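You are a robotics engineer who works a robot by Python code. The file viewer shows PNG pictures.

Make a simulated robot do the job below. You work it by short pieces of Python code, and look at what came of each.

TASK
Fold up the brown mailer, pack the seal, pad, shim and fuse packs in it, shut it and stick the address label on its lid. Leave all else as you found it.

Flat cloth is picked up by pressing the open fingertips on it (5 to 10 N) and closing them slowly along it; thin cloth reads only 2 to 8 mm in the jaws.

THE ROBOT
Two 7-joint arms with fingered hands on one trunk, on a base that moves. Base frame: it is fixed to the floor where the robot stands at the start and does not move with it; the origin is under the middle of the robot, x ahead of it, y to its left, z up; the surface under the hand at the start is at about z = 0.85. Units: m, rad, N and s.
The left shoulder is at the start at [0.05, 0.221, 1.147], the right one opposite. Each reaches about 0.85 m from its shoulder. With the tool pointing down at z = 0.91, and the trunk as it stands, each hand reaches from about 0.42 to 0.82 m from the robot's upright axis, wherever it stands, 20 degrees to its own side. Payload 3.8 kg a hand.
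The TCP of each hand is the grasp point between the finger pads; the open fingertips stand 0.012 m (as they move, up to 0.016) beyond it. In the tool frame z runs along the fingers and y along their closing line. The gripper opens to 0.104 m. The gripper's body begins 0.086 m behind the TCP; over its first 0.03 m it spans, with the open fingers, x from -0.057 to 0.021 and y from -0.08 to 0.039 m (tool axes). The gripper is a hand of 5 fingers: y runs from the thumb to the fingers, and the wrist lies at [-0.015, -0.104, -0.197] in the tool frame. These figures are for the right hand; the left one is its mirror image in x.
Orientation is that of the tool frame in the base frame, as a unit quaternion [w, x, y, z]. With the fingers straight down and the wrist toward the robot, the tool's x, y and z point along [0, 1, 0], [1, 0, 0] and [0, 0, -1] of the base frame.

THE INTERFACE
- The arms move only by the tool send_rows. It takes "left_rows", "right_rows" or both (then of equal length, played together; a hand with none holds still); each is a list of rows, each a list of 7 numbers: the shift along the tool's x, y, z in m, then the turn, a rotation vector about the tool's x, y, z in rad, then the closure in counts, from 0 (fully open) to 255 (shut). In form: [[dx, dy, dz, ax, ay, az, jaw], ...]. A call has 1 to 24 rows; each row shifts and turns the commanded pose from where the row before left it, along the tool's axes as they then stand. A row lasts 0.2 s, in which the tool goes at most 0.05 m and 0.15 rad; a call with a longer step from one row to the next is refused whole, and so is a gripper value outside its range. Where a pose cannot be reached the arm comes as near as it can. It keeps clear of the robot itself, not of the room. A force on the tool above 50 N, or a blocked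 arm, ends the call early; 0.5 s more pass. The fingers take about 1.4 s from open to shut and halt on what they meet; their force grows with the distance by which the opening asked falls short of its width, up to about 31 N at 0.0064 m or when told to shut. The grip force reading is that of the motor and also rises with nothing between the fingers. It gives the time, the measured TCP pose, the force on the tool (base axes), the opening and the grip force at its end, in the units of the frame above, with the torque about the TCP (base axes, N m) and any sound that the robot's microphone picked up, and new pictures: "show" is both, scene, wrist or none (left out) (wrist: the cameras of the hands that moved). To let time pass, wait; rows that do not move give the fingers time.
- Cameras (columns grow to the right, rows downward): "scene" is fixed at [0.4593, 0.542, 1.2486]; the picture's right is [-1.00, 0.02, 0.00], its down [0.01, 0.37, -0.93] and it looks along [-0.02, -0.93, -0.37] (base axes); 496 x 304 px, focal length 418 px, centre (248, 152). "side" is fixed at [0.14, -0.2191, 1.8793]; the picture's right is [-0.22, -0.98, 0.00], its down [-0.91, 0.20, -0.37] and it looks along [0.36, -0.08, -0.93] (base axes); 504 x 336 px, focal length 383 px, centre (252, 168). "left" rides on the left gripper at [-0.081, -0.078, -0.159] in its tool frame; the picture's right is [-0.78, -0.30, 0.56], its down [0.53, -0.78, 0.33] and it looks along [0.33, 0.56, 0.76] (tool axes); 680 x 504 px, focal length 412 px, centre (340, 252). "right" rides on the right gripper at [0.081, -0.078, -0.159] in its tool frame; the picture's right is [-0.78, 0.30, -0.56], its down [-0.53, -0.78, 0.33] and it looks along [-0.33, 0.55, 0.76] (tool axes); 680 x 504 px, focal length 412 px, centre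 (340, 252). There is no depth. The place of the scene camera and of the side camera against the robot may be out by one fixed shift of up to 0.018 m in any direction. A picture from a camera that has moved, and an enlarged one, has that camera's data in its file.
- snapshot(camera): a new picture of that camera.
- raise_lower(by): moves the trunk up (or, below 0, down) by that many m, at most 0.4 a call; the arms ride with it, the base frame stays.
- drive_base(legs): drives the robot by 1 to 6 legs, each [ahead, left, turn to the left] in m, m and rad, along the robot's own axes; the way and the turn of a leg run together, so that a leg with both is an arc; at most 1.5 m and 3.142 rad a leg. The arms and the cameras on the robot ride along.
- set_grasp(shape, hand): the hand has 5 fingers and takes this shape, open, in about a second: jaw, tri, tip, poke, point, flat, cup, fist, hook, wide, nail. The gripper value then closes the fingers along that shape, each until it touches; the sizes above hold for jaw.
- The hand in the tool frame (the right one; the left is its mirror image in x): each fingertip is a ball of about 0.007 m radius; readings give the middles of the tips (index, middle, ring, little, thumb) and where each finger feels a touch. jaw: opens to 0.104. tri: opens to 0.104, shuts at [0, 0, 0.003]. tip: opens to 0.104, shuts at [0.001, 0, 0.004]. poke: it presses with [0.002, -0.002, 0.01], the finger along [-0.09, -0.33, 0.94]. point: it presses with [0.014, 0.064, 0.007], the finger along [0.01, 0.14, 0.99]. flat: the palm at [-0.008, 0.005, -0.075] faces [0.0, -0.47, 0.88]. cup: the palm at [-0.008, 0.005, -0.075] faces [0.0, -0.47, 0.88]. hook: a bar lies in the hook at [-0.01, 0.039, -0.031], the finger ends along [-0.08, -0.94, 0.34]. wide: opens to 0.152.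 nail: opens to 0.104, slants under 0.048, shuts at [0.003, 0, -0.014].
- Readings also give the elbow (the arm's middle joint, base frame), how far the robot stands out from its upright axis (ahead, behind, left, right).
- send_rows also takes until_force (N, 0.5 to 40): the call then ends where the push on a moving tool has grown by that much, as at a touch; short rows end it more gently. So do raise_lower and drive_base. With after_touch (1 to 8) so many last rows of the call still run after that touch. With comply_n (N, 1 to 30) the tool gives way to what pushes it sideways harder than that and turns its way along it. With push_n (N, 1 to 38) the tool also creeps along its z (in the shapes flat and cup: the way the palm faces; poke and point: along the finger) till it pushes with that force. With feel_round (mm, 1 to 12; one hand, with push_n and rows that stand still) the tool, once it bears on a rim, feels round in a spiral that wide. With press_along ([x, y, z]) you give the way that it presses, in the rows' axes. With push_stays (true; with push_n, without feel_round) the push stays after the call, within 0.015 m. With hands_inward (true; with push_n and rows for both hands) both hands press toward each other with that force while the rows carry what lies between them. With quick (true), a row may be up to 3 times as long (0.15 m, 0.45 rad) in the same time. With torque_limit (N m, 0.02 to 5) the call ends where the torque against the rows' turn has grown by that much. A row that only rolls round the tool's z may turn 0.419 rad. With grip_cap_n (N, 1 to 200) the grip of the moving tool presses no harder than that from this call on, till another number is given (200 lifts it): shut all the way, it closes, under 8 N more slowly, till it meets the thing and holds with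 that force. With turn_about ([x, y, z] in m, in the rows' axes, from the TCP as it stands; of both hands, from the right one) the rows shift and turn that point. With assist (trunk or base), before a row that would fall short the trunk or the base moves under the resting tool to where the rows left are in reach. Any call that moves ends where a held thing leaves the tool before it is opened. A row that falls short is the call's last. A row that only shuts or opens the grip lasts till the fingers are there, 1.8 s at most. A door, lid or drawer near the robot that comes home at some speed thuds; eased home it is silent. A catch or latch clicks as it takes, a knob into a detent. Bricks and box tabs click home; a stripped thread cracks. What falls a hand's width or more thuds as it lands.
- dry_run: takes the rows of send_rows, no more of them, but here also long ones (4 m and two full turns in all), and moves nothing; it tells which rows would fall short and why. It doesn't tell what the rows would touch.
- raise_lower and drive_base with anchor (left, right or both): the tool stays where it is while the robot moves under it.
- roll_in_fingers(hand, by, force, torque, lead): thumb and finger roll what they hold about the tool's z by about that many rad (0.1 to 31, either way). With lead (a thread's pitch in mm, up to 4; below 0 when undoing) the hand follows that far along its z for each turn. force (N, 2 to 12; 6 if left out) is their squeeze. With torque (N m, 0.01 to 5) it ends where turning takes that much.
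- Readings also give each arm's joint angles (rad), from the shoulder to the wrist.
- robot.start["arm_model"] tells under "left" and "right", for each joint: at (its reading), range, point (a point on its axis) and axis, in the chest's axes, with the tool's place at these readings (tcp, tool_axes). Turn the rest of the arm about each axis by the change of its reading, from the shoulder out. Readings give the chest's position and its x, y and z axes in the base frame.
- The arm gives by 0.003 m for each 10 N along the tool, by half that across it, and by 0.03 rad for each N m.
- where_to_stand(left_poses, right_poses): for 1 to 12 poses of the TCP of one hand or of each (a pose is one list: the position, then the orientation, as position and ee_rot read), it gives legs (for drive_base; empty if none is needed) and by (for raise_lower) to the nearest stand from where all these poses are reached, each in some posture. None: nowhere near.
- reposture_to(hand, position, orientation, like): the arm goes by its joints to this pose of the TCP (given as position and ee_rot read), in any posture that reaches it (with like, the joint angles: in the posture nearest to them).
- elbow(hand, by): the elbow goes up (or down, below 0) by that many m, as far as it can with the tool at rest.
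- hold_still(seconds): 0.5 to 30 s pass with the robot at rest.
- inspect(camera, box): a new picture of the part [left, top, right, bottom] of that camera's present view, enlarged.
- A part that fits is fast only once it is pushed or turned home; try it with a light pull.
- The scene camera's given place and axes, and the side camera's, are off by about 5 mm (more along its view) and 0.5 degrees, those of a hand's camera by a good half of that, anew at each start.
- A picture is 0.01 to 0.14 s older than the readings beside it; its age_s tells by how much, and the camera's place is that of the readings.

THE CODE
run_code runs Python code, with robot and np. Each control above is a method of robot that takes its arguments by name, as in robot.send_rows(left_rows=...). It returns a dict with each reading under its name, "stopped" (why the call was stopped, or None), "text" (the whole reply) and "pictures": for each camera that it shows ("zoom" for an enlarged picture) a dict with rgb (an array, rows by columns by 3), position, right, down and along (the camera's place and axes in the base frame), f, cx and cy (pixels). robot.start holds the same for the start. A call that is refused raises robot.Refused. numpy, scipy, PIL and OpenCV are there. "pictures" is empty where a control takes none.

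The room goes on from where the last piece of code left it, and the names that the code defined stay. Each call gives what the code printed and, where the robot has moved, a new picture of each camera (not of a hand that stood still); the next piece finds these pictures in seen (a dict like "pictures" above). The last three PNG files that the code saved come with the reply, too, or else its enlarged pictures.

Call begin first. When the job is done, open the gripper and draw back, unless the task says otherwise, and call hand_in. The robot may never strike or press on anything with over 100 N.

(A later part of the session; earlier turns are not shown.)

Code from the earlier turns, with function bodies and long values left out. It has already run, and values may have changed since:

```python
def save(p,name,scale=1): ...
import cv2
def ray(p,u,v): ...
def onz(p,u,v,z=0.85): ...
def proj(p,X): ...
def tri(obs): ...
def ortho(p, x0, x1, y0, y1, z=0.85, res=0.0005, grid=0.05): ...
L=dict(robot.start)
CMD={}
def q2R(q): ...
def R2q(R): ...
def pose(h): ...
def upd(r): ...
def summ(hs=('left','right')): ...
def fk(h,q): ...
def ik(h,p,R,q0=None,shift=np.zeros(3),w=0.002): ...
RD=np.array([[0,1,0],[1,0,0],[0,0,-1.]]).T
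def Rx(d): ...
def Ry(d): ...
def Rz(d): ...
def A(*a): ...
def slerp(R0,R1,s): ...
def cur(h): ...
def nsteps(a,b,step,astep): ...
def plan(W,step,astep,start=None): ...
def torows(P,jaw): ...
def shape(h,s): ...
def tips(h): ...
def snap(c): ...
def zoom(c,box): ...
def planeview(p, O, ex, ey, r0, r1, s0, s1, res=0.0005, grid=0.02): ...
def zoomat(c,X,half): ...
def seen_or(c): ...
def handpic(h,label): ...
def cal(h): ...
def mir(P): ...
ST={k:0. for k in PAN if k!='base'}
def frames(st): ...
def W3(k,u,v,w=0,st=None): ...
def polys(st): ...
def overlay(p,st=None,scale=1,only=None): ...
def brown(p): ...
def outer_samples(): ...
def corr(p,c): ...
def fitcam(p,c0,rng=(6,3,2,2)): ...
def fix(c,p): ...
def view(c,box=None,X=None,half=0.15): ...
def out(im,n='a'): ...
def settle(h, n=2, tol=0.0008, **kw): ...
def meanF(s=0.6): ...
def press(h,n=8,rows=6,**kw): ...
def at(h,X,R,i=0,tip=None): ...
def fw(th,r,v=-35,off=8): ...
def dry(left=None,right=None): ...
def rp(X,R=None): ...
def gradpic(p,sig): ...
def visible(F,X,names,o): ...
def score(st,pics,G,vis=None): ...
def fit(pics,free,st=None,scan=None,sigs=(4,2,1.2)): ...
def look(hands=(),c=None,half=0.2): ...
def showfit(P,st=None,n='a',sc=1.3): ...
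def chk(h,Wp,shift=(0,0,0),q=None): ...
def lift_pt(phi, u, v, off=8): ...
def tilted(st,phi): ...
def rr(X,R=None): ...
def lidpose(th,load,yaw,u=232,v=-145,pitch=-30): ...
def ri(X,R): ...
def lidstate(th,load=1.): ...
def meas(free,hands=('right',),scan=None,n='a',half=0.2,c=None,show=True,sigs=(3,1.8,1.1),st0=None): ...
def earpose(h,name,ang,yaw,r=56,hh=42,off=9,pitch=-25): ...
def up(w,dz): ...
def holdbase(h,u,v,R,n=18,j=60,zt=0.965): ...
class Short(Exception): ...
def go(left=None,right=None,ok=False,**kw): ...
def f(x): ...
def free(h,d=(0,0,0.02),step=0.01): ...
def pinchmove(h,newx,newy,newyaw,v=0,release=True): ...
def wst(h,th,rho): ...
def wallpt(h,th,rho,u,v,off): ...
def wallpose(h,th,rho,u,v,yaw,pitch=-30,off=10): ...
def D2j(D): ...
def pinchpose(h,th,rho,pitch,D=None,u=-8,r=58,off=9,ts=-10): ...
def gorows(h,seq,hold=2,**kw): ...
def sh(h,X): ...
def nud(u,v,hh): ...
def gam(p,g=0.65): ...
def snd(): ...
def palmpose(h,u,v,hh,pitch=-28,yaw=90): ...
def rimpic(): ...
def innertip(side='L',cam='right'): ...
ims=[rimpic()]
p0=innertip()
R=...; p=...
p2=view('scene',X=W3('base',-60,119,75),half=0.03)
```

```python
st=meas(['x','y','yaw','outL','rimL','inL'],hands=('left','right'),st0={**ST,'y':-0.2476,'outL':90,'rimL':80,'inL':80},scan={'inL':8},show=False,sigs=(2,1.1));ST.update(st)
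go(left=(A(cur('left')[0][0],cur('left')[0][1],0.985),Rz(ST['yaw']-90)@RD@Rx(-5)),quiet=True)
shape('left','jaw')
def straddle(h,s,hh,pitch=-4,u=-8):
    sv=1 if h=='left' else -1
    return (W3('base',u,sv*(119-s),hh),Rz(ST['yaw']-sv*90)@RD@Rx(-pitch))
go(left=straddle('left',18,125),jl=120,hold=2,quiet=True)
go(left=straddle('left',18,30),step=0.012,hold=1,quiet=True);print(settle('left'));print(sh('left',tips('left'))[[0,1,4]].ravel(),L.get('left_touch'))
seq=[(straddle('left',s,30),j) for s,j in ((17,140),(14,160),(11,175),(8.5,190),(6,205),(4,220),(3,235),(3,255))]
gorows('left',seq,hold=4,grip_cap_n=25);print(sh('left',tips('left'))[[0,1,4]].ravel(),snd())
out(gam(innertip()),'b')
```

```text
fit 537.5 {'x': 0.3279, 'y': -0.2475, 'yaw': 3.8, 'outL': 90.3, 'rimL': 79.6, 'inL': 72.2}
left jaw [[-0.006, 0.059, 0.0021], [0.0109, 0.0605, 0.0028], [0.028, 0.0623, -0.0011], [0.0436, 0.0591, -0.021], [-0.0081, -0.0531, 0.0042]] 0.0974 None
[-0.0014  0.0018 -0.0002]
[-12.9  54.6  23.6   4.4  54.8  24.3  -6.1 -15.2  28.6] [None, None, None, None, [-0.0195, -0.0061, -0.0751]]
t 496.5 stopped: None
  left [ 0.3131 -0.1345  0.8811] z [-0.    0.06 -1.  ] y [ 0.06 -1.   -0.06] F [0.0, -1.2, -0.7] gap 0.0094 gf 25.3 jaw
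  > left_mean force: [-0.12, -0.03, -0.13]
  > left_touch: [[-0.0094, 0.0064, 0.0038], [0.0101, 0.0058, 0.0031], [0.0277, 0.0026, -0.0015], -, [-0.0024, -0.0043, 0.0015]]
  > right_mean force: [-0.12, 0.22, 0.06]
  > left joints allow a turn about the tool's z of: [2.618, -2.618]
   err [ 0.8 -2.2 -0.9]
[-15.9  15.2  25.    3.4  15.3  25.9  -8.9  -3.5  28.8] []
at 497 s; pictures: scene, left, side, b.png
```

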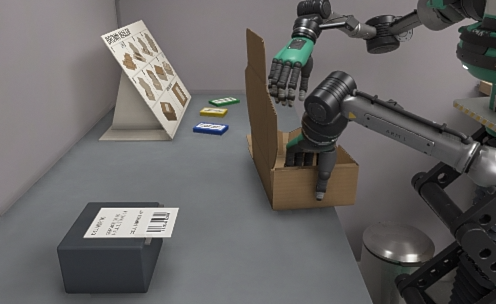

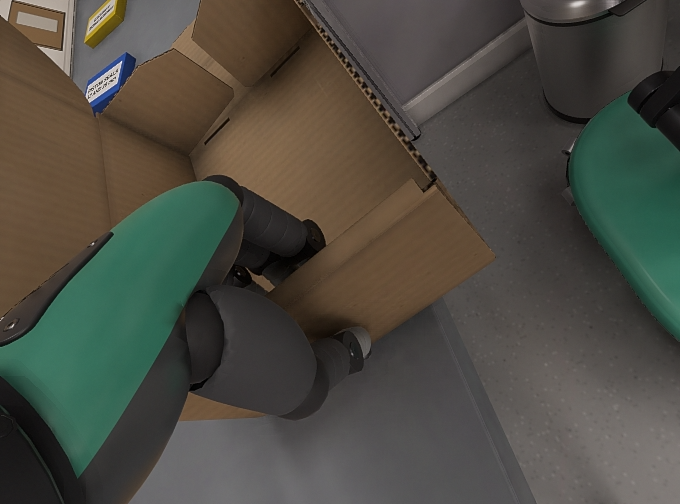

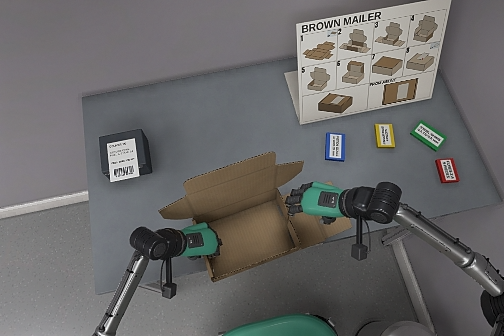

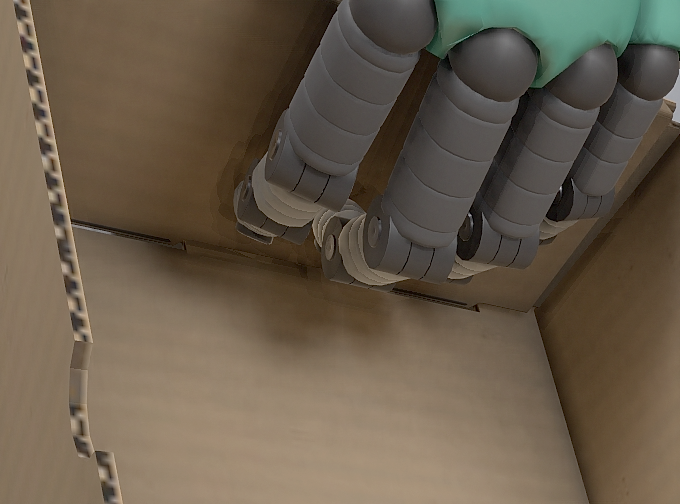

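```python
def upd(r):
    for k in ('left_touch','right_touch','left_mean force','right_mean force'): L.pop(k,None)
    for k,v in r.items():
        if k!='pictures': L[k]=v
    for l in r['text'].split('\n'):
        if any(w in l.lower() for w in('sound','click','heard','thud','crack')): print('SOUND:',l)
    return r
st=meas(['x','y','yaw','back'],hands=('left','right'),st0={**ST,'yaw':7,'outL':90,'rimL':90,'inL':90},scan={'yaw':5,'x':0.01,'y':0.01},show=False);ST.update(st)
def tabpics(cam,sv): return np.hstack([gam(view(cam,X=W3('base',u,sv*111,1),half=0.014),0.5) for u in (-41,41)])
a=tabpics('right',1)
go(left=cur('left'),jl=222,hold=2,ok=True,quiet=True)
go(left=cur('left'),jl=190,hold=2,ok=True)
out(np.vstack([a,tabpics('right',1)]),'a')
```

```text
fit 492.1 {'x': 0.3339, 'y': -0.2496, 'yaw': 7.9, 'back': 85.8}
t 499.2 stopped: None
  left [ 0.3131 -0.1344  0.8812] z [-0.    0.06 -1.  ] y [ 0.06 -1.   -0.06] F [0.1, 0.0, 0.0] gap 0.0263 gf 0.0 jaw
  > left_mean force: [-0.18, 0.07, 0.13]
  > right_mean force: [0.27, -0.05, 0.1]
  > left joints allow a turn about the tool's z of: [2.618, -2.618]
   err left [ 0.8 -2.1 -0.8] mm 0.4 deg  q [0.578, 0.731, -0.627, 1.848, 1.319, -1.401, -0.833]
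at 499 s; pictures: scene, left, side, a.png
```

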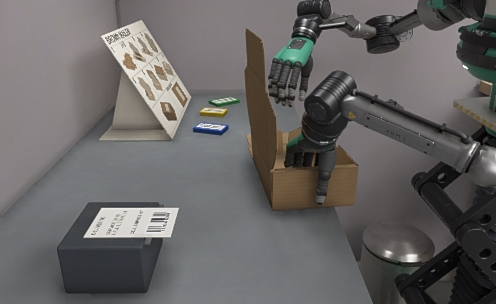

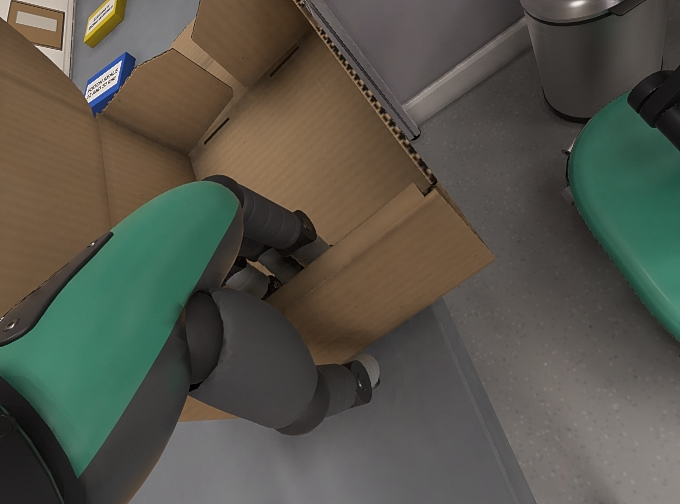

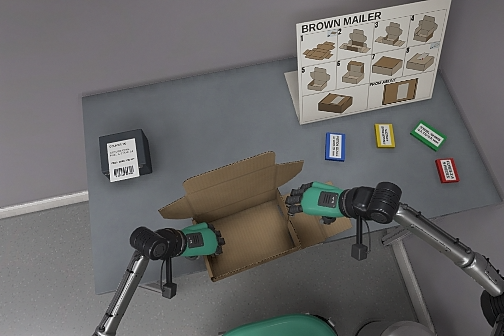

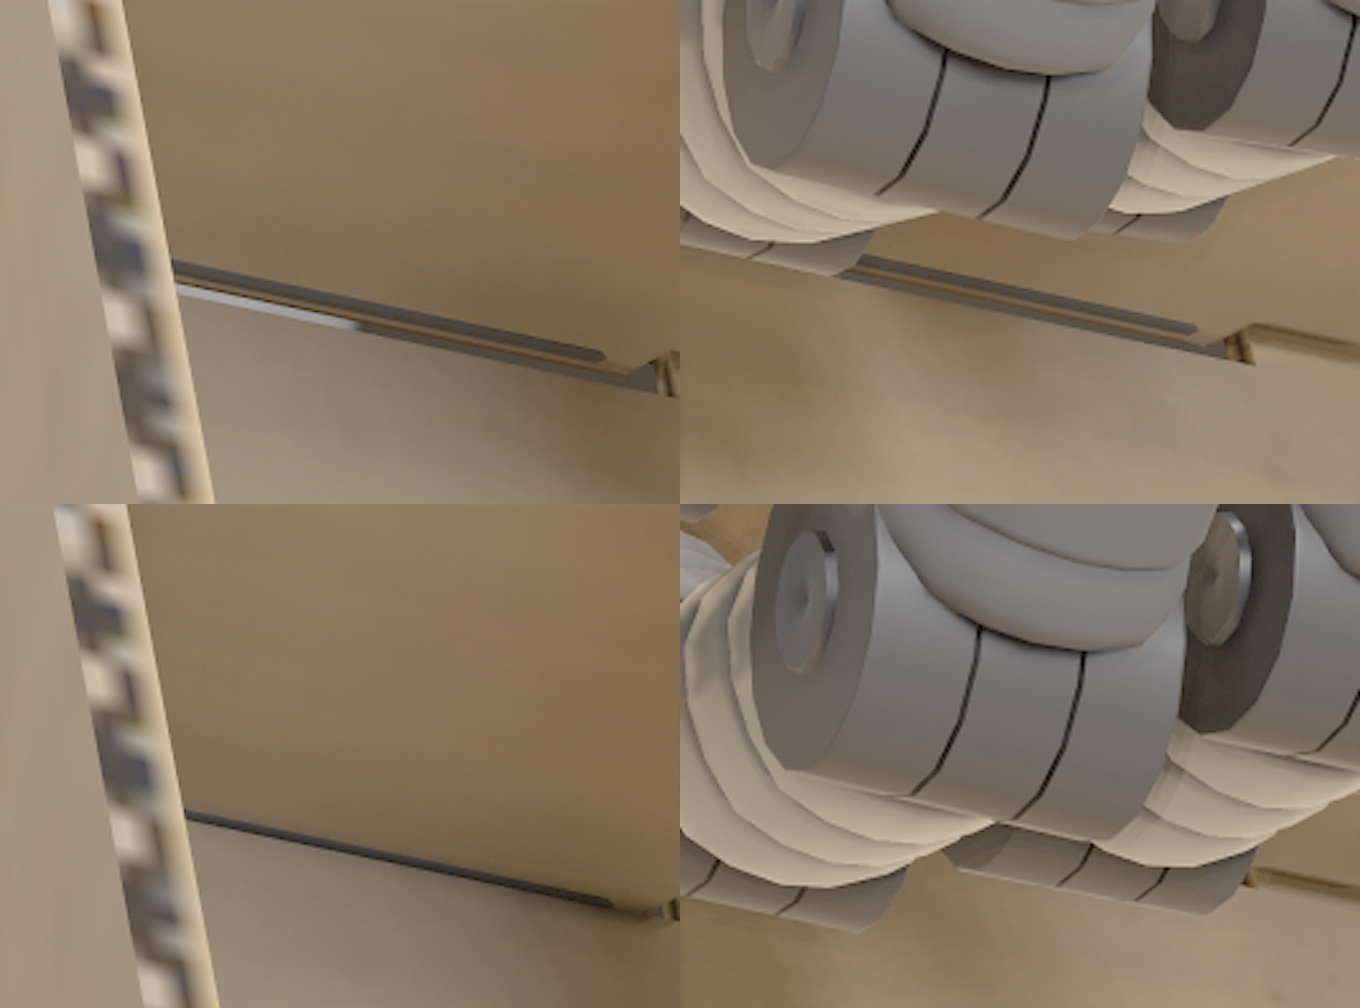

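```python
go(left=(cur('left')[0]+A(0,0,0.10),cur('left')[1]),jl=170,step=0.015,quiet=True)
go(left=(cur('left')[0]+A(0,0.10,0.02),Rz(ST['yaw']-90)@RD@Rx(-15)),quiet=True)
ST.update(outL=90,rimL=90,inL=90,earBL=90,earFL=90)
a=tabpics('right',1)
shape('left','flat')
def palmpress(h,n=30,s=9,u=10,hold=2):
    sv=1 if h=='left' else -1
    go(**{h:[palmpose(h,u,sv*(119-s),135),palmpose(h,u,sv*(119-s),102)]},step=0.02,hold=1,quiet=True);settle(h)
    go(**{h:palmpose(h,u,sv*(119-s),70)},step=0.004,until_force=4,quiet=True)
    press(h,n,rows=10);p,R=pose(h);print(sh(h,p+R@A(0.008*sv,0.005,-0.075)))
    meanF(hold)
palmpress('left',32,hold=6)
b=tabpics('right',1)
free('left',(0,0,0.03),step=0.006)
go(left=(cur('left')[0]+A(0,0.09,0.05),Rz(ST['yaw']-90)@RD@Rx(-20)),quiet=True)
c=tabpics('right',1)
out(np.vstack([a[150:400],b[150:400],c[150:400]]),'a')
```

```text
left flat [[-0.0105, 0.0939, -0.0212], [0.0114, 0.1006, -0.0142], [0.0336, 0.0941, -0.0205], [0.055, 0.0714, -0.0317], [-0.047, 0.0539, -0.0477]] 0.0959 None
SOUND: heard: click, click
t 510.9 stopped: None
  left [ 0.3235 -0.1711  0.8675] z [ 0.05 -0.45 -0.89] y [ 0.13 -0.88  0.45] F [-1.0, -0.6, 33.5] gap 0.0959 gf 0.1 flat
  > left_mean force: [-0.41, -0.05, 25.6]
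  > left_still pressing with: 32
  > left_touch: [-, -, -, -, [-0.0196, -0.0039, -0.0731]]
  > right_mean force: [-0.11, 0.03, -0.03]
  > left joints allow a turn about the tool's z of: [2.269, -2.793]
[[ 9.5 10.1 84.4]]
at 521 s; pictures: scene, left, side, a.png
```

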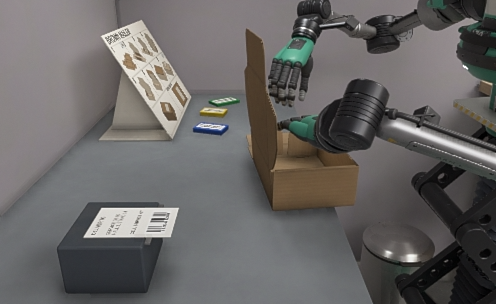

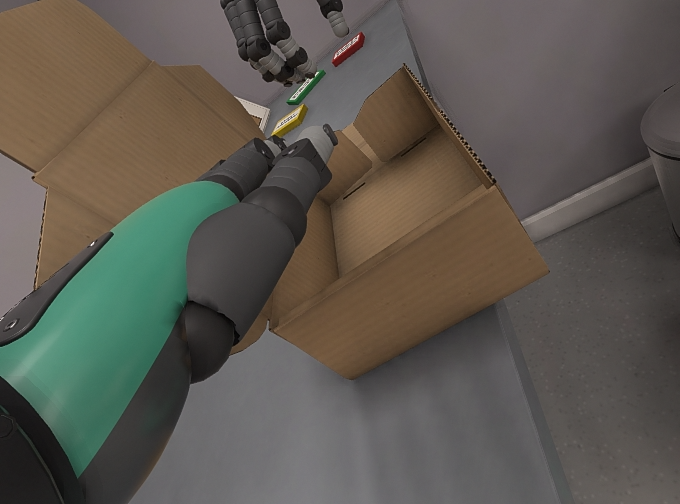

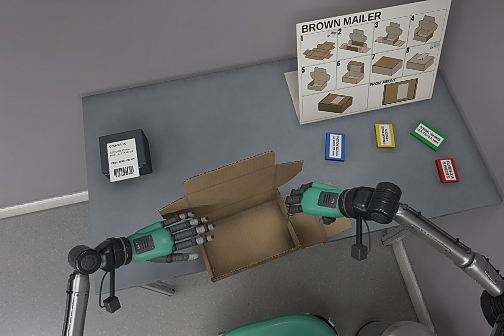

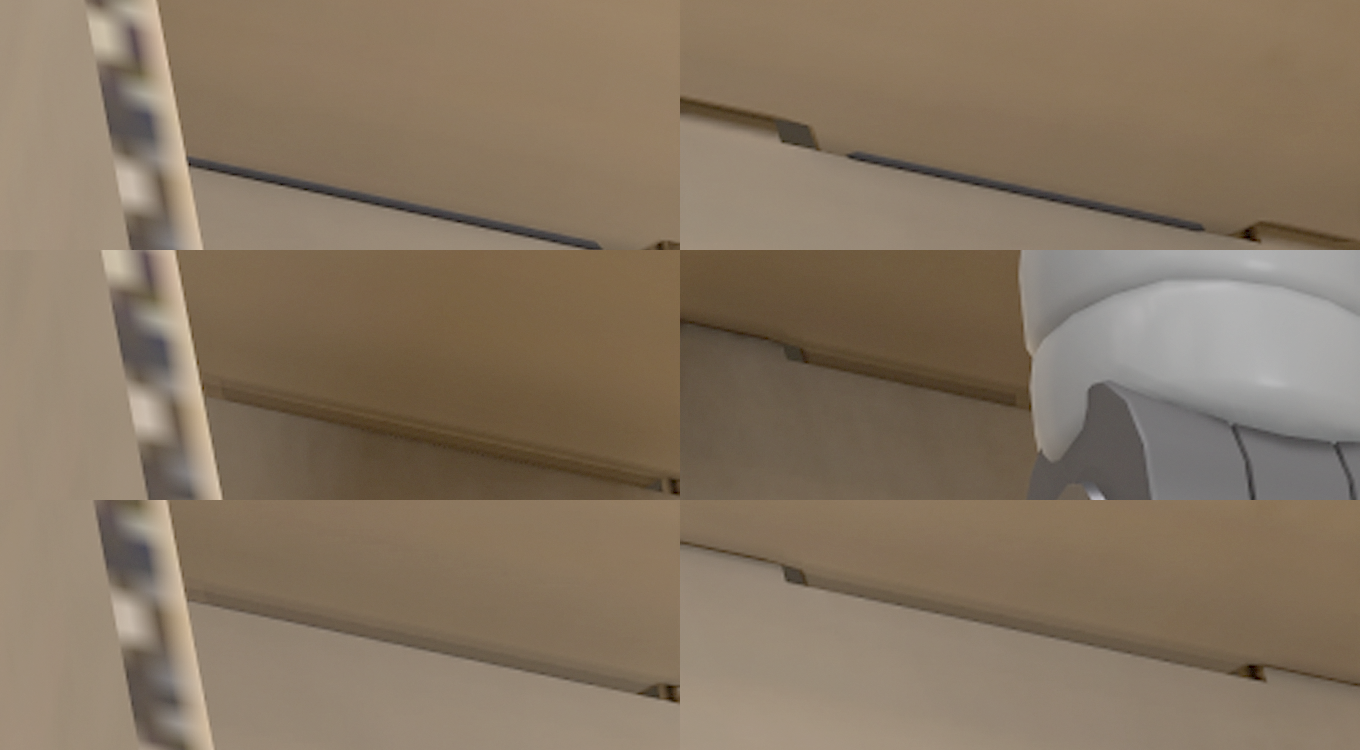

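```python
go(right=[(A(0.30,-0.52,1.0),Rz(50)@RD@Rx(-10))],quiet=True)
go(left=(A(0.27,-0.12,1.0),Rz(-45)@RD),quiet=True)
shape('left','tri')
st=meas(['x','y','yaw','back','front'],hands=('left','right'),scan={'yaw':3},show=False);ST.update(st)
G0=W3('front',-76.5-52,0)
dry(left=[(G0+A(0.004,0,0.07),Rz(ST['yaw'])@RD),(G0,Rz(ST['yaw'])@RD),(G0,Rz(-4)@RD)])
pinchmove('left',0.331,-0.262,-3.5)
go(left=(A(0.30,-0.215,0.99),Rz(-60)@RD),quiet=True)
st=meas(['x','y','yaw','back','front','earBR','earFR'],hands=('left','right'),scan={'x':0.01,'y':0.01,'yaw':5})
```

```text
left tri [[-0.0084, 0.0595, 0.0028], [0.0086, 0.0617, 0.0041], [0.0252, -0.0075, -0.0488], [0.0384, -0.0087, -0.055], [-0.0091, -0.0511, 0.0041]] 0.0992 None
fit 631.7 {'x': 0.3333, 'y': -0.2495, 'yaw': 7.9, 'back': 85.3, 'front': 89.3}
every row is in reach
t 532.1 stopped: None
  left [ 0.263  -0.2603  0.9047] z [ 0. -0. -1.] y [ 0.99  0.13 -0.  ] F [-0.4, 0.2, 1.2] gap 0.0004 gf 8.4 tri
  > left_mean force: [-0.16, 0.19, 0.05]
  > left_touch: [[-0.0087, -0.0021, 0.0032], [0.0087, -0.0017, 0.0034], -, -, [0.0001, -0.0054, 0.0021]]
  > right_mean force: [-0.12, 0.09, 0.01]
  > left joints allow a turn about the tool's z of: [4.538, -1.222]
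   err left [ 2.1 -0.8  0.7] mm 0.6 deg  q [0.932, 0.475, -1.361, 2.187, 0.305, -1.827, 1.538]
t 534.1 stopped: None
  left [ 0.259  -0.2583  0.9047] z [-0.   -0.01 -1.  ] y [ 1.   -0.06  0.  ] F [0.3, -0.7, 0.1] gap 0.0001 gf 8.1 tri
  > left_mean force: [-0.15, 0.22, -0.08]
  > left_touch: [[-0.0103, 0.0003, 0.0043], [0.0085, -0.0031, 0.0043], -, -, [0.0003, -0.0051, 0.003]]
  > right_mean force: [0.17, -0.4, -0.06]
  > left joints allow a turn about the tool's z of: [4.363, -1.396]
   err left [ 1.  -0.8  0.2] mm 0.4 deg  q [0.946, 0.562, -1.365, 2.244, 0.344, -1.679, 1.391]
fit 645.7 {'x': 0.3326, 'y': -0.2502, 'yaw': 6.2, 'back': 85.3, 'front': 89.5, 'earBR': 89.5, 'earFR': 90.1}
at 540 s; pictures: scene, right, left, side, a.png
```

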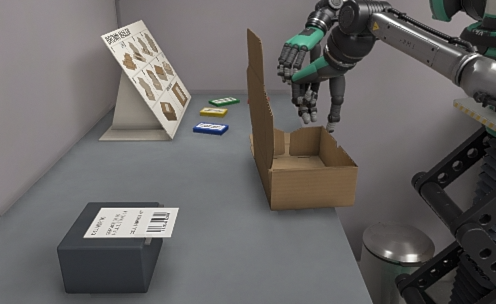

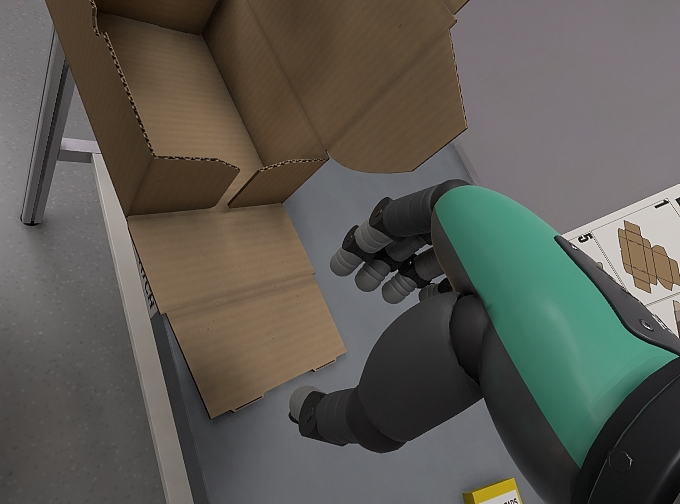

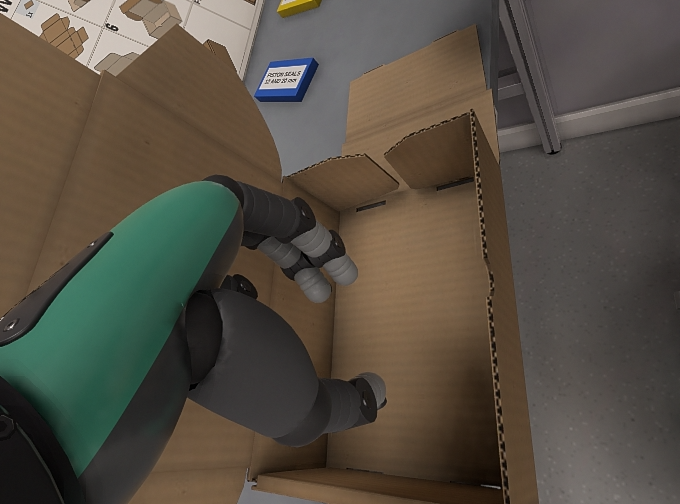

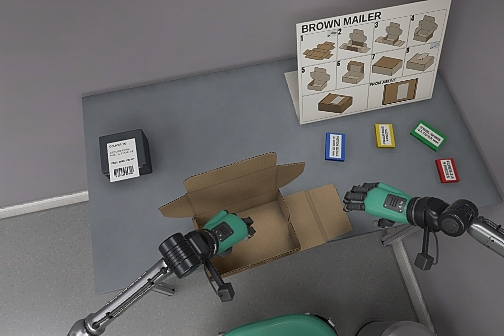

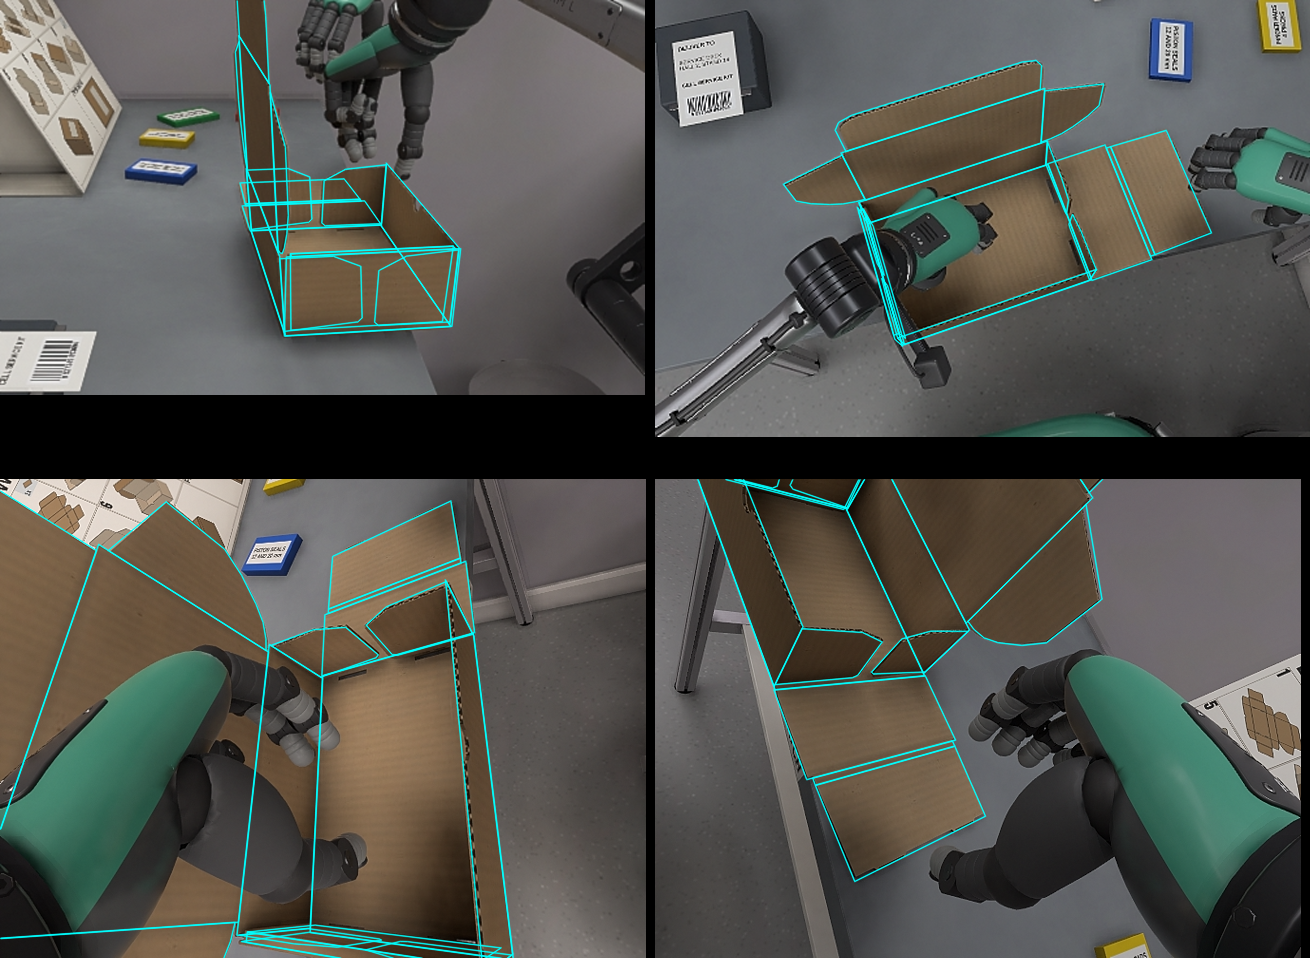

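```python
ST.update(st)
holdbase('left',0,55,Rz(-60)@RD,n=4,j=200)
go(right=(A(0.27,-0.40,0.99),Rz(15)@RD),quiet=True)
shape('right','tri')
piv=W3('base',0,55)
G0=W3('front',-76.5-52,-85);RB=Rz(ST['yaw'])@RD;T0=G0+RB@A(0,0.003,0)
def rotp(w,a): return (piv+Rz(a)@(w[0]-piv),Rz(a)@w[1])
dry(right=[(T0+A(0,0,0.07),RB),(T0,RB),rotp((T0,RB),-10)])
go(right=(T0+A(0,0,0.07),RB),jr=140,hold=1,quiet=True)
go(right=(T0,RB),step=0.015,hold=1,quiet=True);settle('right')
go(right=cur('right'),jr=255,hold=2,grip_cap_n=8,quiet=True)
go(right=[rotp((T0,RB),a) for a in (-3,-6,-9,-11)],step=0.004,hold=2)
go(right=cur('right'),jr=150,hold=1,quiet=True)
go(right=(cur('right')[0]+A(0,0,0.075),cur('right')[1]),step=0.015,quiet=True)
go(right=(A(0.26,-0.50,0.99),Rz(45)@RD@Rx(-15)),quiet=True)
o=piv+Rz(-10)@(W3('base',0,0)-piv)
st=meas(['x','y','yaw','back','front'],hands=('right',),st0={**ST,'x':o[0],'y':o[1],'yaw':ST['yaw']-10},scan={'yaw':5,'x':0.01,'y':0.01})
```

```text
t 545.7 stopped: None
  left [ 0.3239 -0.198   0.8648] z [ 0.01  0.   -1.  ] y [ 0.5  -0.87  0.  ] F [0.8, 0.2, 3.3] gap 0.0225 gf 0.1 tri
  > left_mean force: [-0.15, 0.25, 3.22]
  > left_still pressing with: 4
  > left_touch: [-, -, -, -, [-0.0023, -0.0225, 0.0111]]
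  > right_mean force: [0.11, -0.16, -0.28]
  > left joints allow a turn about the tool's z of: [2.967, -1.745]
[[ 0.3245 -0.2178  0.8613]
 [ 0.3413 -0.2087  0.861 ]
 [ 0.3419 -0.1799  0.92  ]
 [ 0.3502 -0.1734  0.9272]
 [ 0.3147 -0.181   0.8615]]
right tri [[0.0085, 0.0574, 0.0028], [-0.0088, 0.058, 0.0043], [-0.0246, -0.0072, -0.0518], [-0.0371, -0.0091, -0.0569], [-0.0005, -0.0583, 0.0023]] 0.0951 None
right hand would fall short: row 3 (row 3: joint 1, 2 at its end (1 is at the shoulder); short by 0.017 m and 0.105 rad; another posture of the arm reaches the last pose; with assist the robot looks for a place from which the rows are in reach)
t 552.0 stopped: stopped in row 2 (left hand): the held thing left the tool; the commanded pose is now the measured one
  left [ 0.3242 -0.198   0.8643] z [ 0.01  0.   -1.  ] y [ 0.5  -0.87  0.  ] F [-0.3, 0.0, 3.8] gap 0.0225 gf 0.1 tri
  right [ 0.2646 -0.339   0.9032] z [-0. -0. -1.] y [ 0.99  0.1  -0.  ] F [0.5, 0.2, -0.7] gap 0.0467 gf 0.0 tri
  > left_still pressing with: 4
  > left_touch: [[-0.0118, 0.0182, 0.0129], -, -, -, [-0.0037, -0.0201, 0.0116]]
  > right joints allow a turn about the tool's z of: [0.0, -0.873]
  > stopped in row 2 (left hand): the held thing left the tool; the commanded pose is now the measured one
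Traceback (most recent call last):
  File "code80", line 11, in <module>
    go(right=(T0,RB),step=0.015,hold=1,quiet=True);settle('right')
                                                   ~~~~~~^^^^^^^^^
  File "code11", line 16, in settle
    CMD[h]=pose(h); go(**{h:tgt},quiet=True,hold=1)
                    ~~^^^^^^^^^^^^^^^^^^^^^^^^^^^^^
  File "code45", line 8, in go
    summ();CMD.clear();raise Short(str(r['stopped']))
                       ^^^^^^^^^^^^^^^^^^^^^^^^^^^^^^
Short: stopped in row 2 (left hand): the held thing left the tool; the commanded pose is now the measured one
at 552 s; pictures: scene, right, left, side
```

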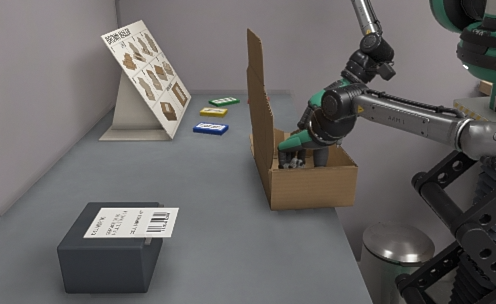

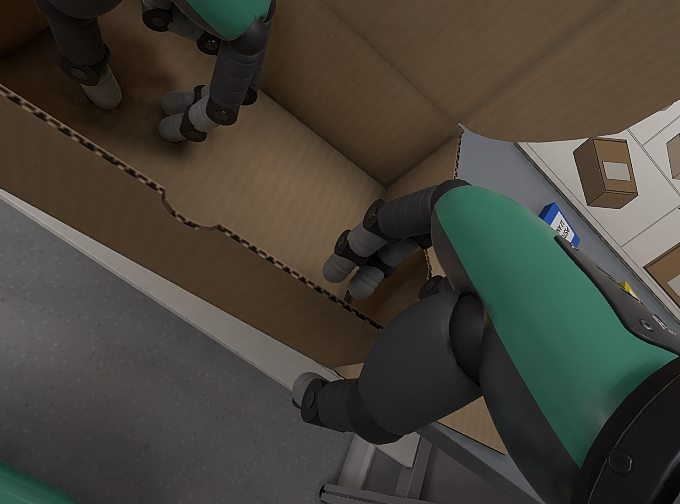

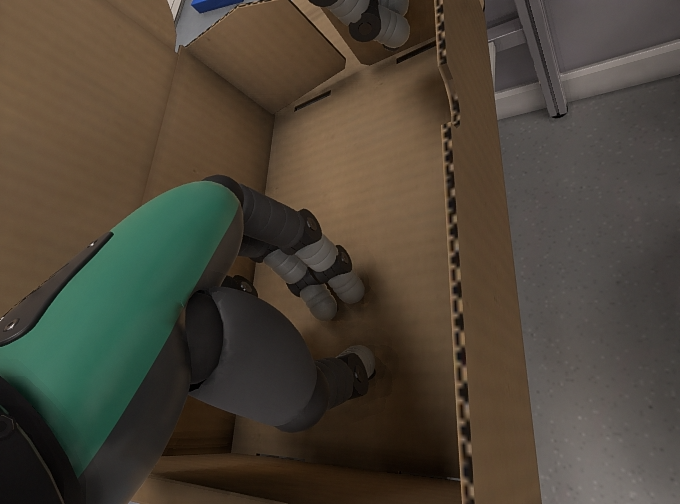

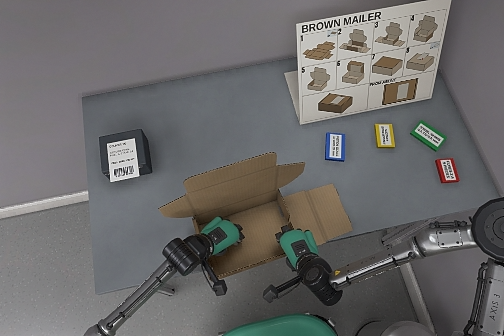

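```python
print(L['right_joint angles'],L['right_elbow'])
r=upd(robot.elbow(hand='right',by=-0.3));print(r['stopped'],L['right_joint angles'],L['right_elbow'],L['right_position'])
CMD.clear()
dry(right=[(T0,RB),(rotp((T0,RB),-11)[0],Rz(4)@RD)])
```

```text
[-1.079, 2.566, 0.757, 2.365, 0.667, -1.082, 2.011] [0.1644, -0.6275, 1.3044]
None [-1.147, 2.512, 0.82, 2.363, 0.656, -1.129, 1.948] [0.1654, -0.6385, 1.2854] [0.2646, -0.3382, 0.9028]
every row is in reach
at 553 s; pictures: scene, side
```

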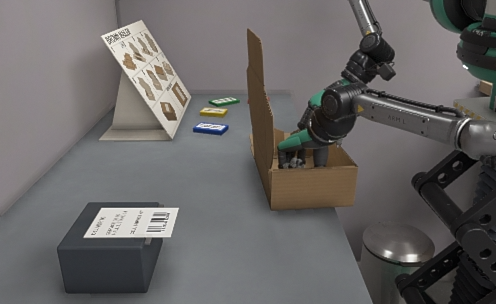

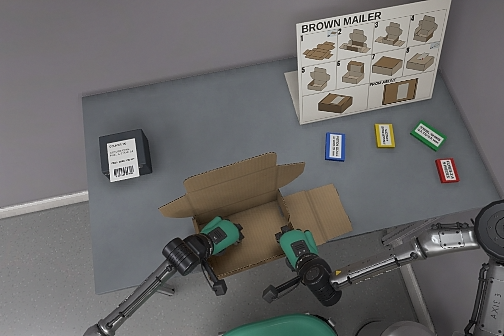

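```python
press('left',6,rows=5)
go(right=(T0,RB),hold=1,quiet=True,ok=True)
go(right=cur('right'),jr=255,hold=2,grip_cap_n=8,quiet=True,ok=True)
go(right=[(rotp((T0,RB),a)[0],Rz(5)@RD) for a in (-3,-6,-9,-11)],step=0.004,hold=2,ok=True)
go(right=cur('right'),jr=150,hold=1,quiet=True,ok=True)
go(right=(cur('right')[0]+A(0.004,0,0.075),cur('right')[1]),step=0.015,ok=True)
o=piv+Rz(-10)@(W3('base',0,0)-piv)
st=meas(['x','y','yaw','back','front'],hands=('right',),st0={**ST,'x':o[0],'y':o[1],'yaw':ST['yaw']-10},scan={'yaw':5,'x':0.01,'y':0.01},show=False)
```

```text
t 554.2 stopped: None
  left [ 0.3247 -0.1956  0.8656] z [ 0.    0.01 -1.  ] y [ 0.5  -0.87 -0.  ] F [-0.3, 2.5, 5.8] gap 0.0244 gf 0.0 tri
  > left_mean force: [-0.49, 1.62, 5.32]
  > left_still pressing with: 6
  > left_touch: [-, -, -, -, [-0.0034, -0.0233, 0.0116]]
  > right_mean force: [-0.11, -0.03, -0.05]
  > left joints allow a turn about the tool's z of: [2.967, -1.745]
t 561.1 stopped: None
  right [ 0.2434 -0.3288  0.9048] z [ 0. -0. -1.] y [1.   0.09 0.  ] F [0.7, -0.2, -0.2] gap 0.0023 gf 7.3 tri
  > left_mean force: [-0.16, 0.86, 6.31]
  > left_still pressing with: 6
  > left_touch: [[-0.0129, 0.0192, 0.0121], -, -, -, [-0.004, -0.0218, 0.013]]
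  > right_mean force: [0.5, -0.02, 1.61]
  > right_touch: [[0.0097, 0.0009, 0.0039], [-0.0085, -0.0021, 0.0025], -, -, [0.0007, -0.0032, 0.003]]
  > right joints allow a turn about the tool's z of: [0.0, -1.047]
   err right [2.1 0.  0.8] mm 0.3 deg  q [-1.141, 2.567, 0.831, 2.417, 0.66, -1.199, 2.04]
t 564.9 stopped: None
  right [ 0.2459 -0.3301  0.9789] z [ 0. -0. -1.] y [1.   0.09 0.  ] F [0.0, -0.3, 0.6] gap 0.0427 gf 0.0 tri
  > left_still pressing with: 6
  > left_touch: [-, -, -, -, [-0.0034, -0.0229, 0.0125]]
  > right joints allow a turn about the tool's z of: [0.349, -0.873]
   err right [ 0.6 -1.3 -0.1] mm 0.3 deg  q [-0.937, 2.475, 0.948, 2.485, 0.944, -1.192, 1.885]
fit 406.5 {'x': 0.3202, 'y': -0.2442, 'yaw': -0.4, 'back': 85.3, 'front': 88.0}
at 565 s; pictures: scene, right, side, 604_zoom.png, 605_zoom.png
```

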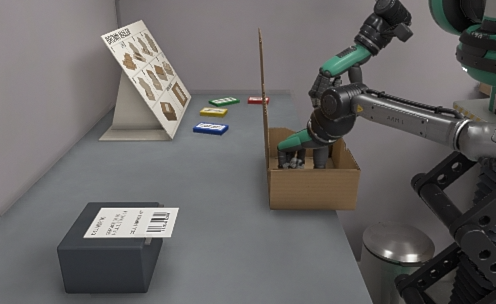

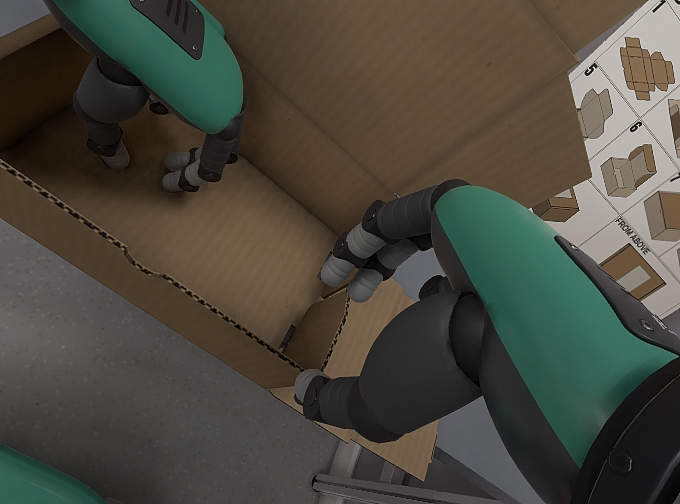

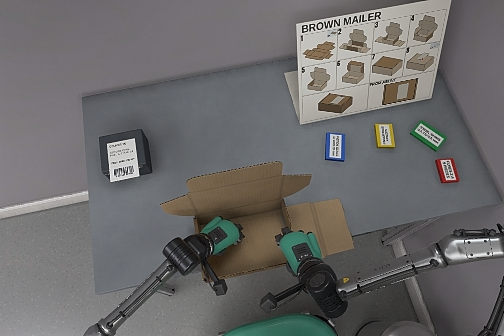

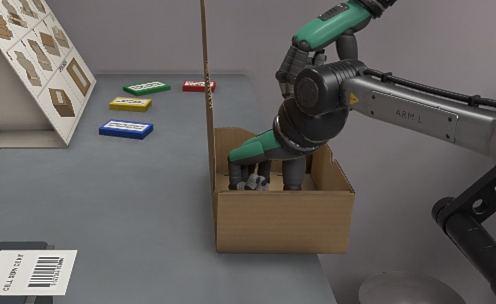

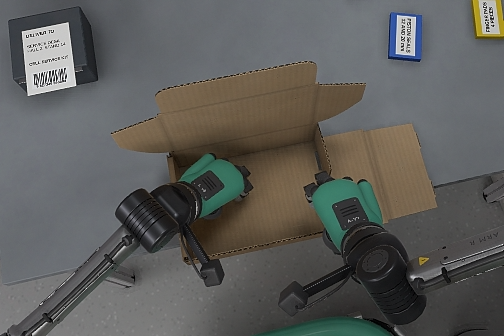

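```python
ST.update(st)
go(right=[(A(0.27,-0.45,1.02),Rz(15)@RD@Rx(-5)),(A(0.42,-0.62,1.06),Rz(15)@RD@Rx(-25))],ok=True)
def jpath(h,qb,n=7):
    q0=np.array(L[h+'_joint angles'])
    for s in np.linspace(0,1,n):
        p,R,pts=fk(h,q0+(qb-q0)*s);print(p.round(3),R[:,2].round(2),R[:,1].round(2),pts[3].round(2),pts[5].round(2))
qb=A(0.3,0.7,0.2,1.9,0.7,-1.1,0.3);jpath('right',qb)
```

```text
t 565.6 stopped: None
  right [ 0.2507 -0.3468  0.9835] z [ 0.01 -0.   -1.  ] y [0.99 0.11 0.01] F [-0.3, -0.7, 0.1] gap 0.0427 gf 0.1 tri
  > left_still pressing with: 6
  > left_touch: [-, -, -, -, [-0.0028, -0.023, 0.0129]]
  > right hand out of reach, approached as far as the arm can: row 1 (row 1: joint 4 at its end (1 is at the shoulder); short by 0.009 m and 0.017 rad)
  > right joints allow a turn about the tool's z of: [0.524, -0.873]
   err right [-169.3  273.2  -76.5] mm 26.0 deg  q [-0.902, 2.395, 0.908, 2.508, 0.925, -1.157, 1.817]
[ 0.251 -0.347  0.983] [ 0.01  0.   -1.  ] [0.99 0.11 0.01] [ 0.13 -0.67  1.33] [ 0.15 -0.37  1.18]
[ 0.341 -0.445  1.047] [ 0.19 -0.05 -0.98] [ 0.98 -0.04  0.19] [ 0.06 -0.73  1.32] [ 0.2  -0.44  1.22]
[ 0.384 -0.552  1.099] [ 0.29 -0.1  -0.95] [ 0.94 -0.17  0.31] [-0.01 -0.76  1.28] [ 0.23 -0.53  1.26]
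[ 0.396 -0.644  1.119] [ 0.35 -0.1  -0.93] [ 0.89 -0.27  0.36] [-0.05 -0.78  1.21] [ 0.23 -0.61  1.26]
[ 0.402 -0.7    1.103] [ 0.38 -0.05 -0.93] [ 0.87 -0.32  0.37] [-0.06 -0.77  1.13] [ 0.23 -0.67  1.25]
[ 0.422 -0.704  1.068] [ 0.4   0.04 -0.92] [ 0.88 -0.29  0.37] [-0.04 -0.73  1.06] [ 0.25 -0.7   1.21]
[ 0.464 -0.651  1.04 ] [ 0.42  0.15 -0.9 ] [ 0.9  -0.18  0.39] [ 0.   -0.68  1.  ] [ 0.29 -0.68  1.17]
at 566 s; pictures: scene, right, side
```

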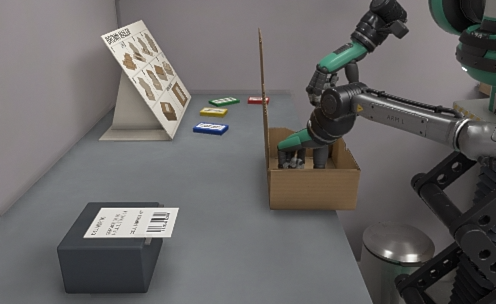

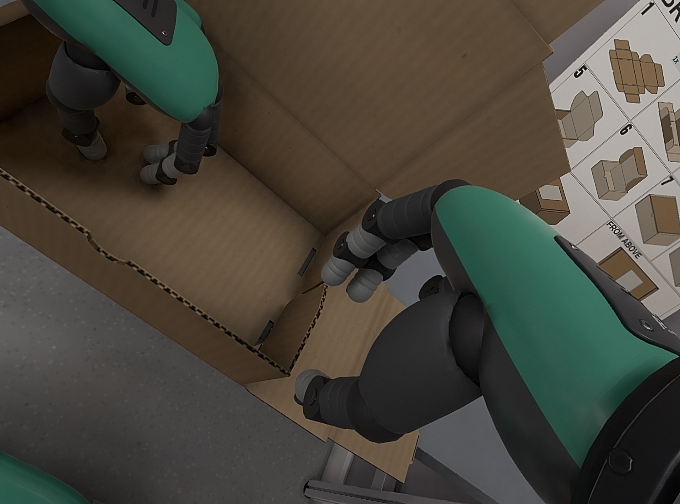

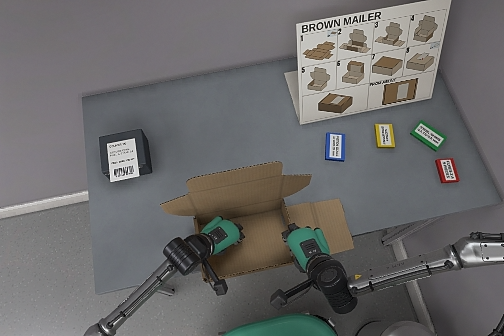

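```python
CMD.clear()
go(right=[(A(0.295,-0.38,0.985),Rz(10)@RD),(A(0.32,-0.50,0.985),Rz(15)@RD),(A(0.36,-0.58,1.0),Rz(15)@RD)],ok=True)
jpath('right',qb)
```

```text
t 568.5 stopped: None
  right [ 0.3606 -0.5781  1.0019] z [-0.  0. -1.] y [0.96 0.26 0.  ] F [0.6, -0.3, 0.9] gap 0.0427 gf 0.0 tri
  > left_still pressing with: 6
  > left_touch: [[-0.0115, 0.0186, 0.0118], -, -, -, [-0.0053, -0.0231, 0.0127]]
  > right joints allow a turn about the tool's z of: [2.618, -3.142]
   err right [0.6 1.9 1.9] mm 0.3 deg  q [-0.56, 1.686, 0.552, 2.08, 1.365, -0.84, 0.415]
[ 0.361 -0.579  1.001] [ 0.  0. -1.] [0.96 0.26 0.  ] [-0.03 -0.77  1.24] [ 0.26 -0.62  1.2 ]
[ 0.376 -0.628  1.02 ] [ 0.11  0.   -0.99] [0.98 0.16 0.11] [-0.05 -0.78  1.2 ] [ 0.25 -0.66  1.21]
[ 0.387 -0.664  1.03 ] [ 0.19  0.01 -0.98] [0.98 0.06 0.19] [-0.07 -0.77  1.16] [ 0.25 -0.69  1.2 ]
[ 0.399 -0.686  1.033] [ 0.27  0.03 -0.96] [ 0.96 -0.03  0.26] [-0.07 -0.76  1.11] [ 0.25 -0.7   1.19]
[ 0.414 -0.691  1.032] [ 0.33  0.06 -0.94] [ 0.94 -0.1   0.32] [-0.06 -0.74  1.07] [ 0.25 -0.71  1.18]
[ 0.436 -0.679  1.033] [ 0.38  0.1  -0.92] [ 0.92 -0.15  0.36] [-0.03 -0.71  1.03] [ 0.26 -0.7   1.17]
[ 0.464 -0.65   1.04 ] [ 0.42  0.15 -0.9 ] [ 0.9  -0.18  0.39] [ 0.   -0.68  1.  ] [ 0.29 -0.68  1.17]
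at 568 s; pictures: scene, right, side
```

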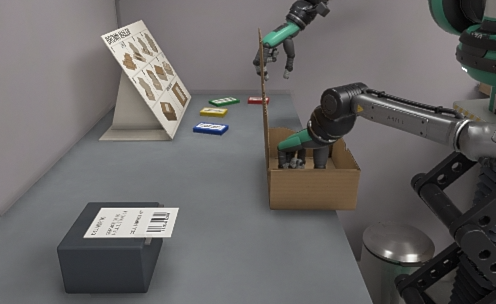

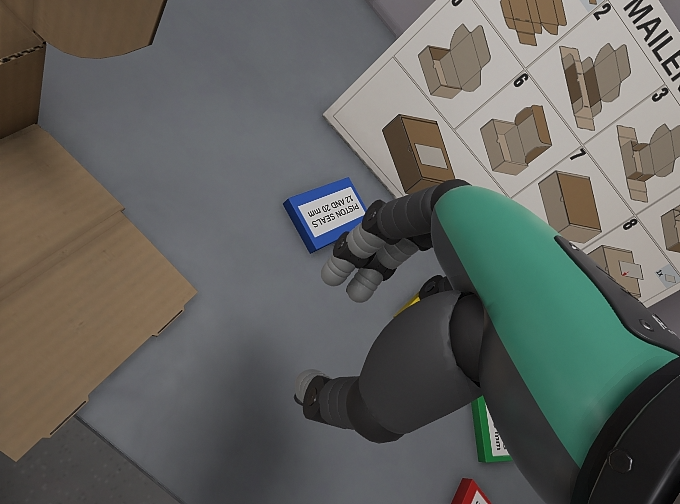

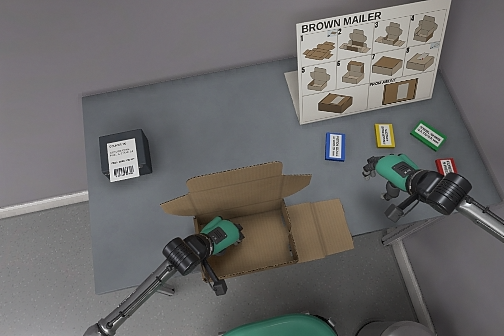

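```python
def repost(h,qb):
    pb,Rb,_=fk(h,qb)
    r=upd(robot.reposture_to(hand=h,position=list(map(float,pb)),orientation=R2q(Rb),like=list(map(float,qb))));CMD.pop(h,None);print(r['stopped'],L[h+'_joint angles'],L[h+'_elbow'])
repost('right',qb)
free('left',(0,0,0.03))
go(left=(A(0.322,-0.195,0.975),Rz(-66)@RD),step=0.02,quiet=True)
shape('left','jaw')
st=meas(['x','y','yaw','back','front'],hands=('left','right'),show=False);ST.update(st)
holdbase('left',6,48,Rz(-68)@RD,n=20,j=110)
go(right=(A(0.33,-0.58,0.98),Rz(65)@RD@Rx(-22)))
shape('right','flat')
w0=wallpose('right',0,0,-98,208,48,off=22);w1=wallpose('right',0,0,-58,208,48,off=20)
print(wallpt('right',0,0,-58,208,20))
Wa=[wallpose('right',*a) for a in ((0,0,-58,208,48),(10,0,-54,208,50),(20,2,-40,208,54),(32,4,-25,210,62),(45,6,-15,215,70))]
dry(right=[up(w0,0.09),w0,w1]+Wa);chk('right',[up(w0,0.09),w0,Wa[-1]])
```

```text
None [0.23, 1.119, -0.002, 1.899, 0.834, -0.833, 0.628] [-0.0285, -0.7464, 1.0932]
left jaw [[-0.0062, 0.0579, 0.0035], [0.0113, 0.0562, 0.004], [0.0286, 0.0499, 0.0025], [0.0439, 0.0484, -0.0136], [-0.0005, -0.058, 0.0023]] 0.0974 None
fit 495.1 {'x': 0.3197, 'y': -0.246, 'yaw': -0.6, 'back': 85.3, 'front': 89.1}
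t 579.1 stopped: None
  left [ 0.3268 -0.199   0.8639] z [ 0. -0. -1.] y [ 0.37 -0.93  0.  ] F [-1.5, 2.9, 19.6] gap 0.0609 gf 0.1 jaw
  > left_mean force: [-0.53, 1.57, 16.37]
  > left_still pressing with: 20
  > left_touch: [[-0.0094, 0.0403, 0.0115], [0.008, 0.035, 0.0121], -, -, [-0.0042, -0.0427, 0.012]]
  > right_mean force: [0.11, -0.02, 0.01]
  > left joints allow a turn about the tool's z of: [2.793, -1.92]
[[ 0.3348 -0.2358  0.8598]
 [ 0.3506 -0.2286  0.86  ]
 [ 0.3653 -0.2221  0.8644]
 [ 0.3823 -0.2188  0.8766]
 [ 0.3133 -0.1642  0.8603]]
t 582.4 stopped: None
  right [ 0.3315 -0.5813  0.9795] z [ 0.16  0.34 -0.93] y [0.39 0.84 0.37] F [0.8, 0.3, 0.1] gap 0.0427 gf 0.1 tri
  > left_still pressing with: 20
  > left_touch: [[-0.0101, 0.04, 0.0114], [0.0079, 0.0344, 0.0111], -, -, [-0.0036, -0.0396, 0.0113]]
  > right joints allow a turn about the tool's z of: [4.189, -2.269]
   err right [ 1.5 -1.3 -0.5] mm 0.1 deg  q [0.026, 1.079, 0.161, 1.756, 2.002, -1.23, -1.124]
right flat [[0.0117, 0.0924, -0.0191], [-0.0107, 0.0983, -0.012], [-0.033, 0.0921, -0.0185], [-0.0549, 0.0669, -0.0285], [0.048, 0.0529, -0.0462]] 0.0 None
[ 0.2594 -0.4533  0.832 ]
every row is in reach
   right [-0.89  0.39  0.49  2.26  1.79 -0.92 -1.44] e 0.000 0.000 elb [-0.28 -0.61  1.04] wr [ 0.04 -0.66  0.97]
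   right [-0.74  0.32  0.34  1.98  1.79 -0.94 -1.67] e 0.000 0.000 elb [-0.26 -0.59  1.01] wr [ 0.04 -0.66  0.88]
   right [-0.23  0.67  0.2   1.79  1.84 -1.25 -1.44] e 0.000 0.000 elb [-0.12 -0.67  0.99] wr [ 0.21 -0.69  0.96]
at 583 s; pictures: scene, right, left, side, 616_zoom.png, 617_zoom.png
```

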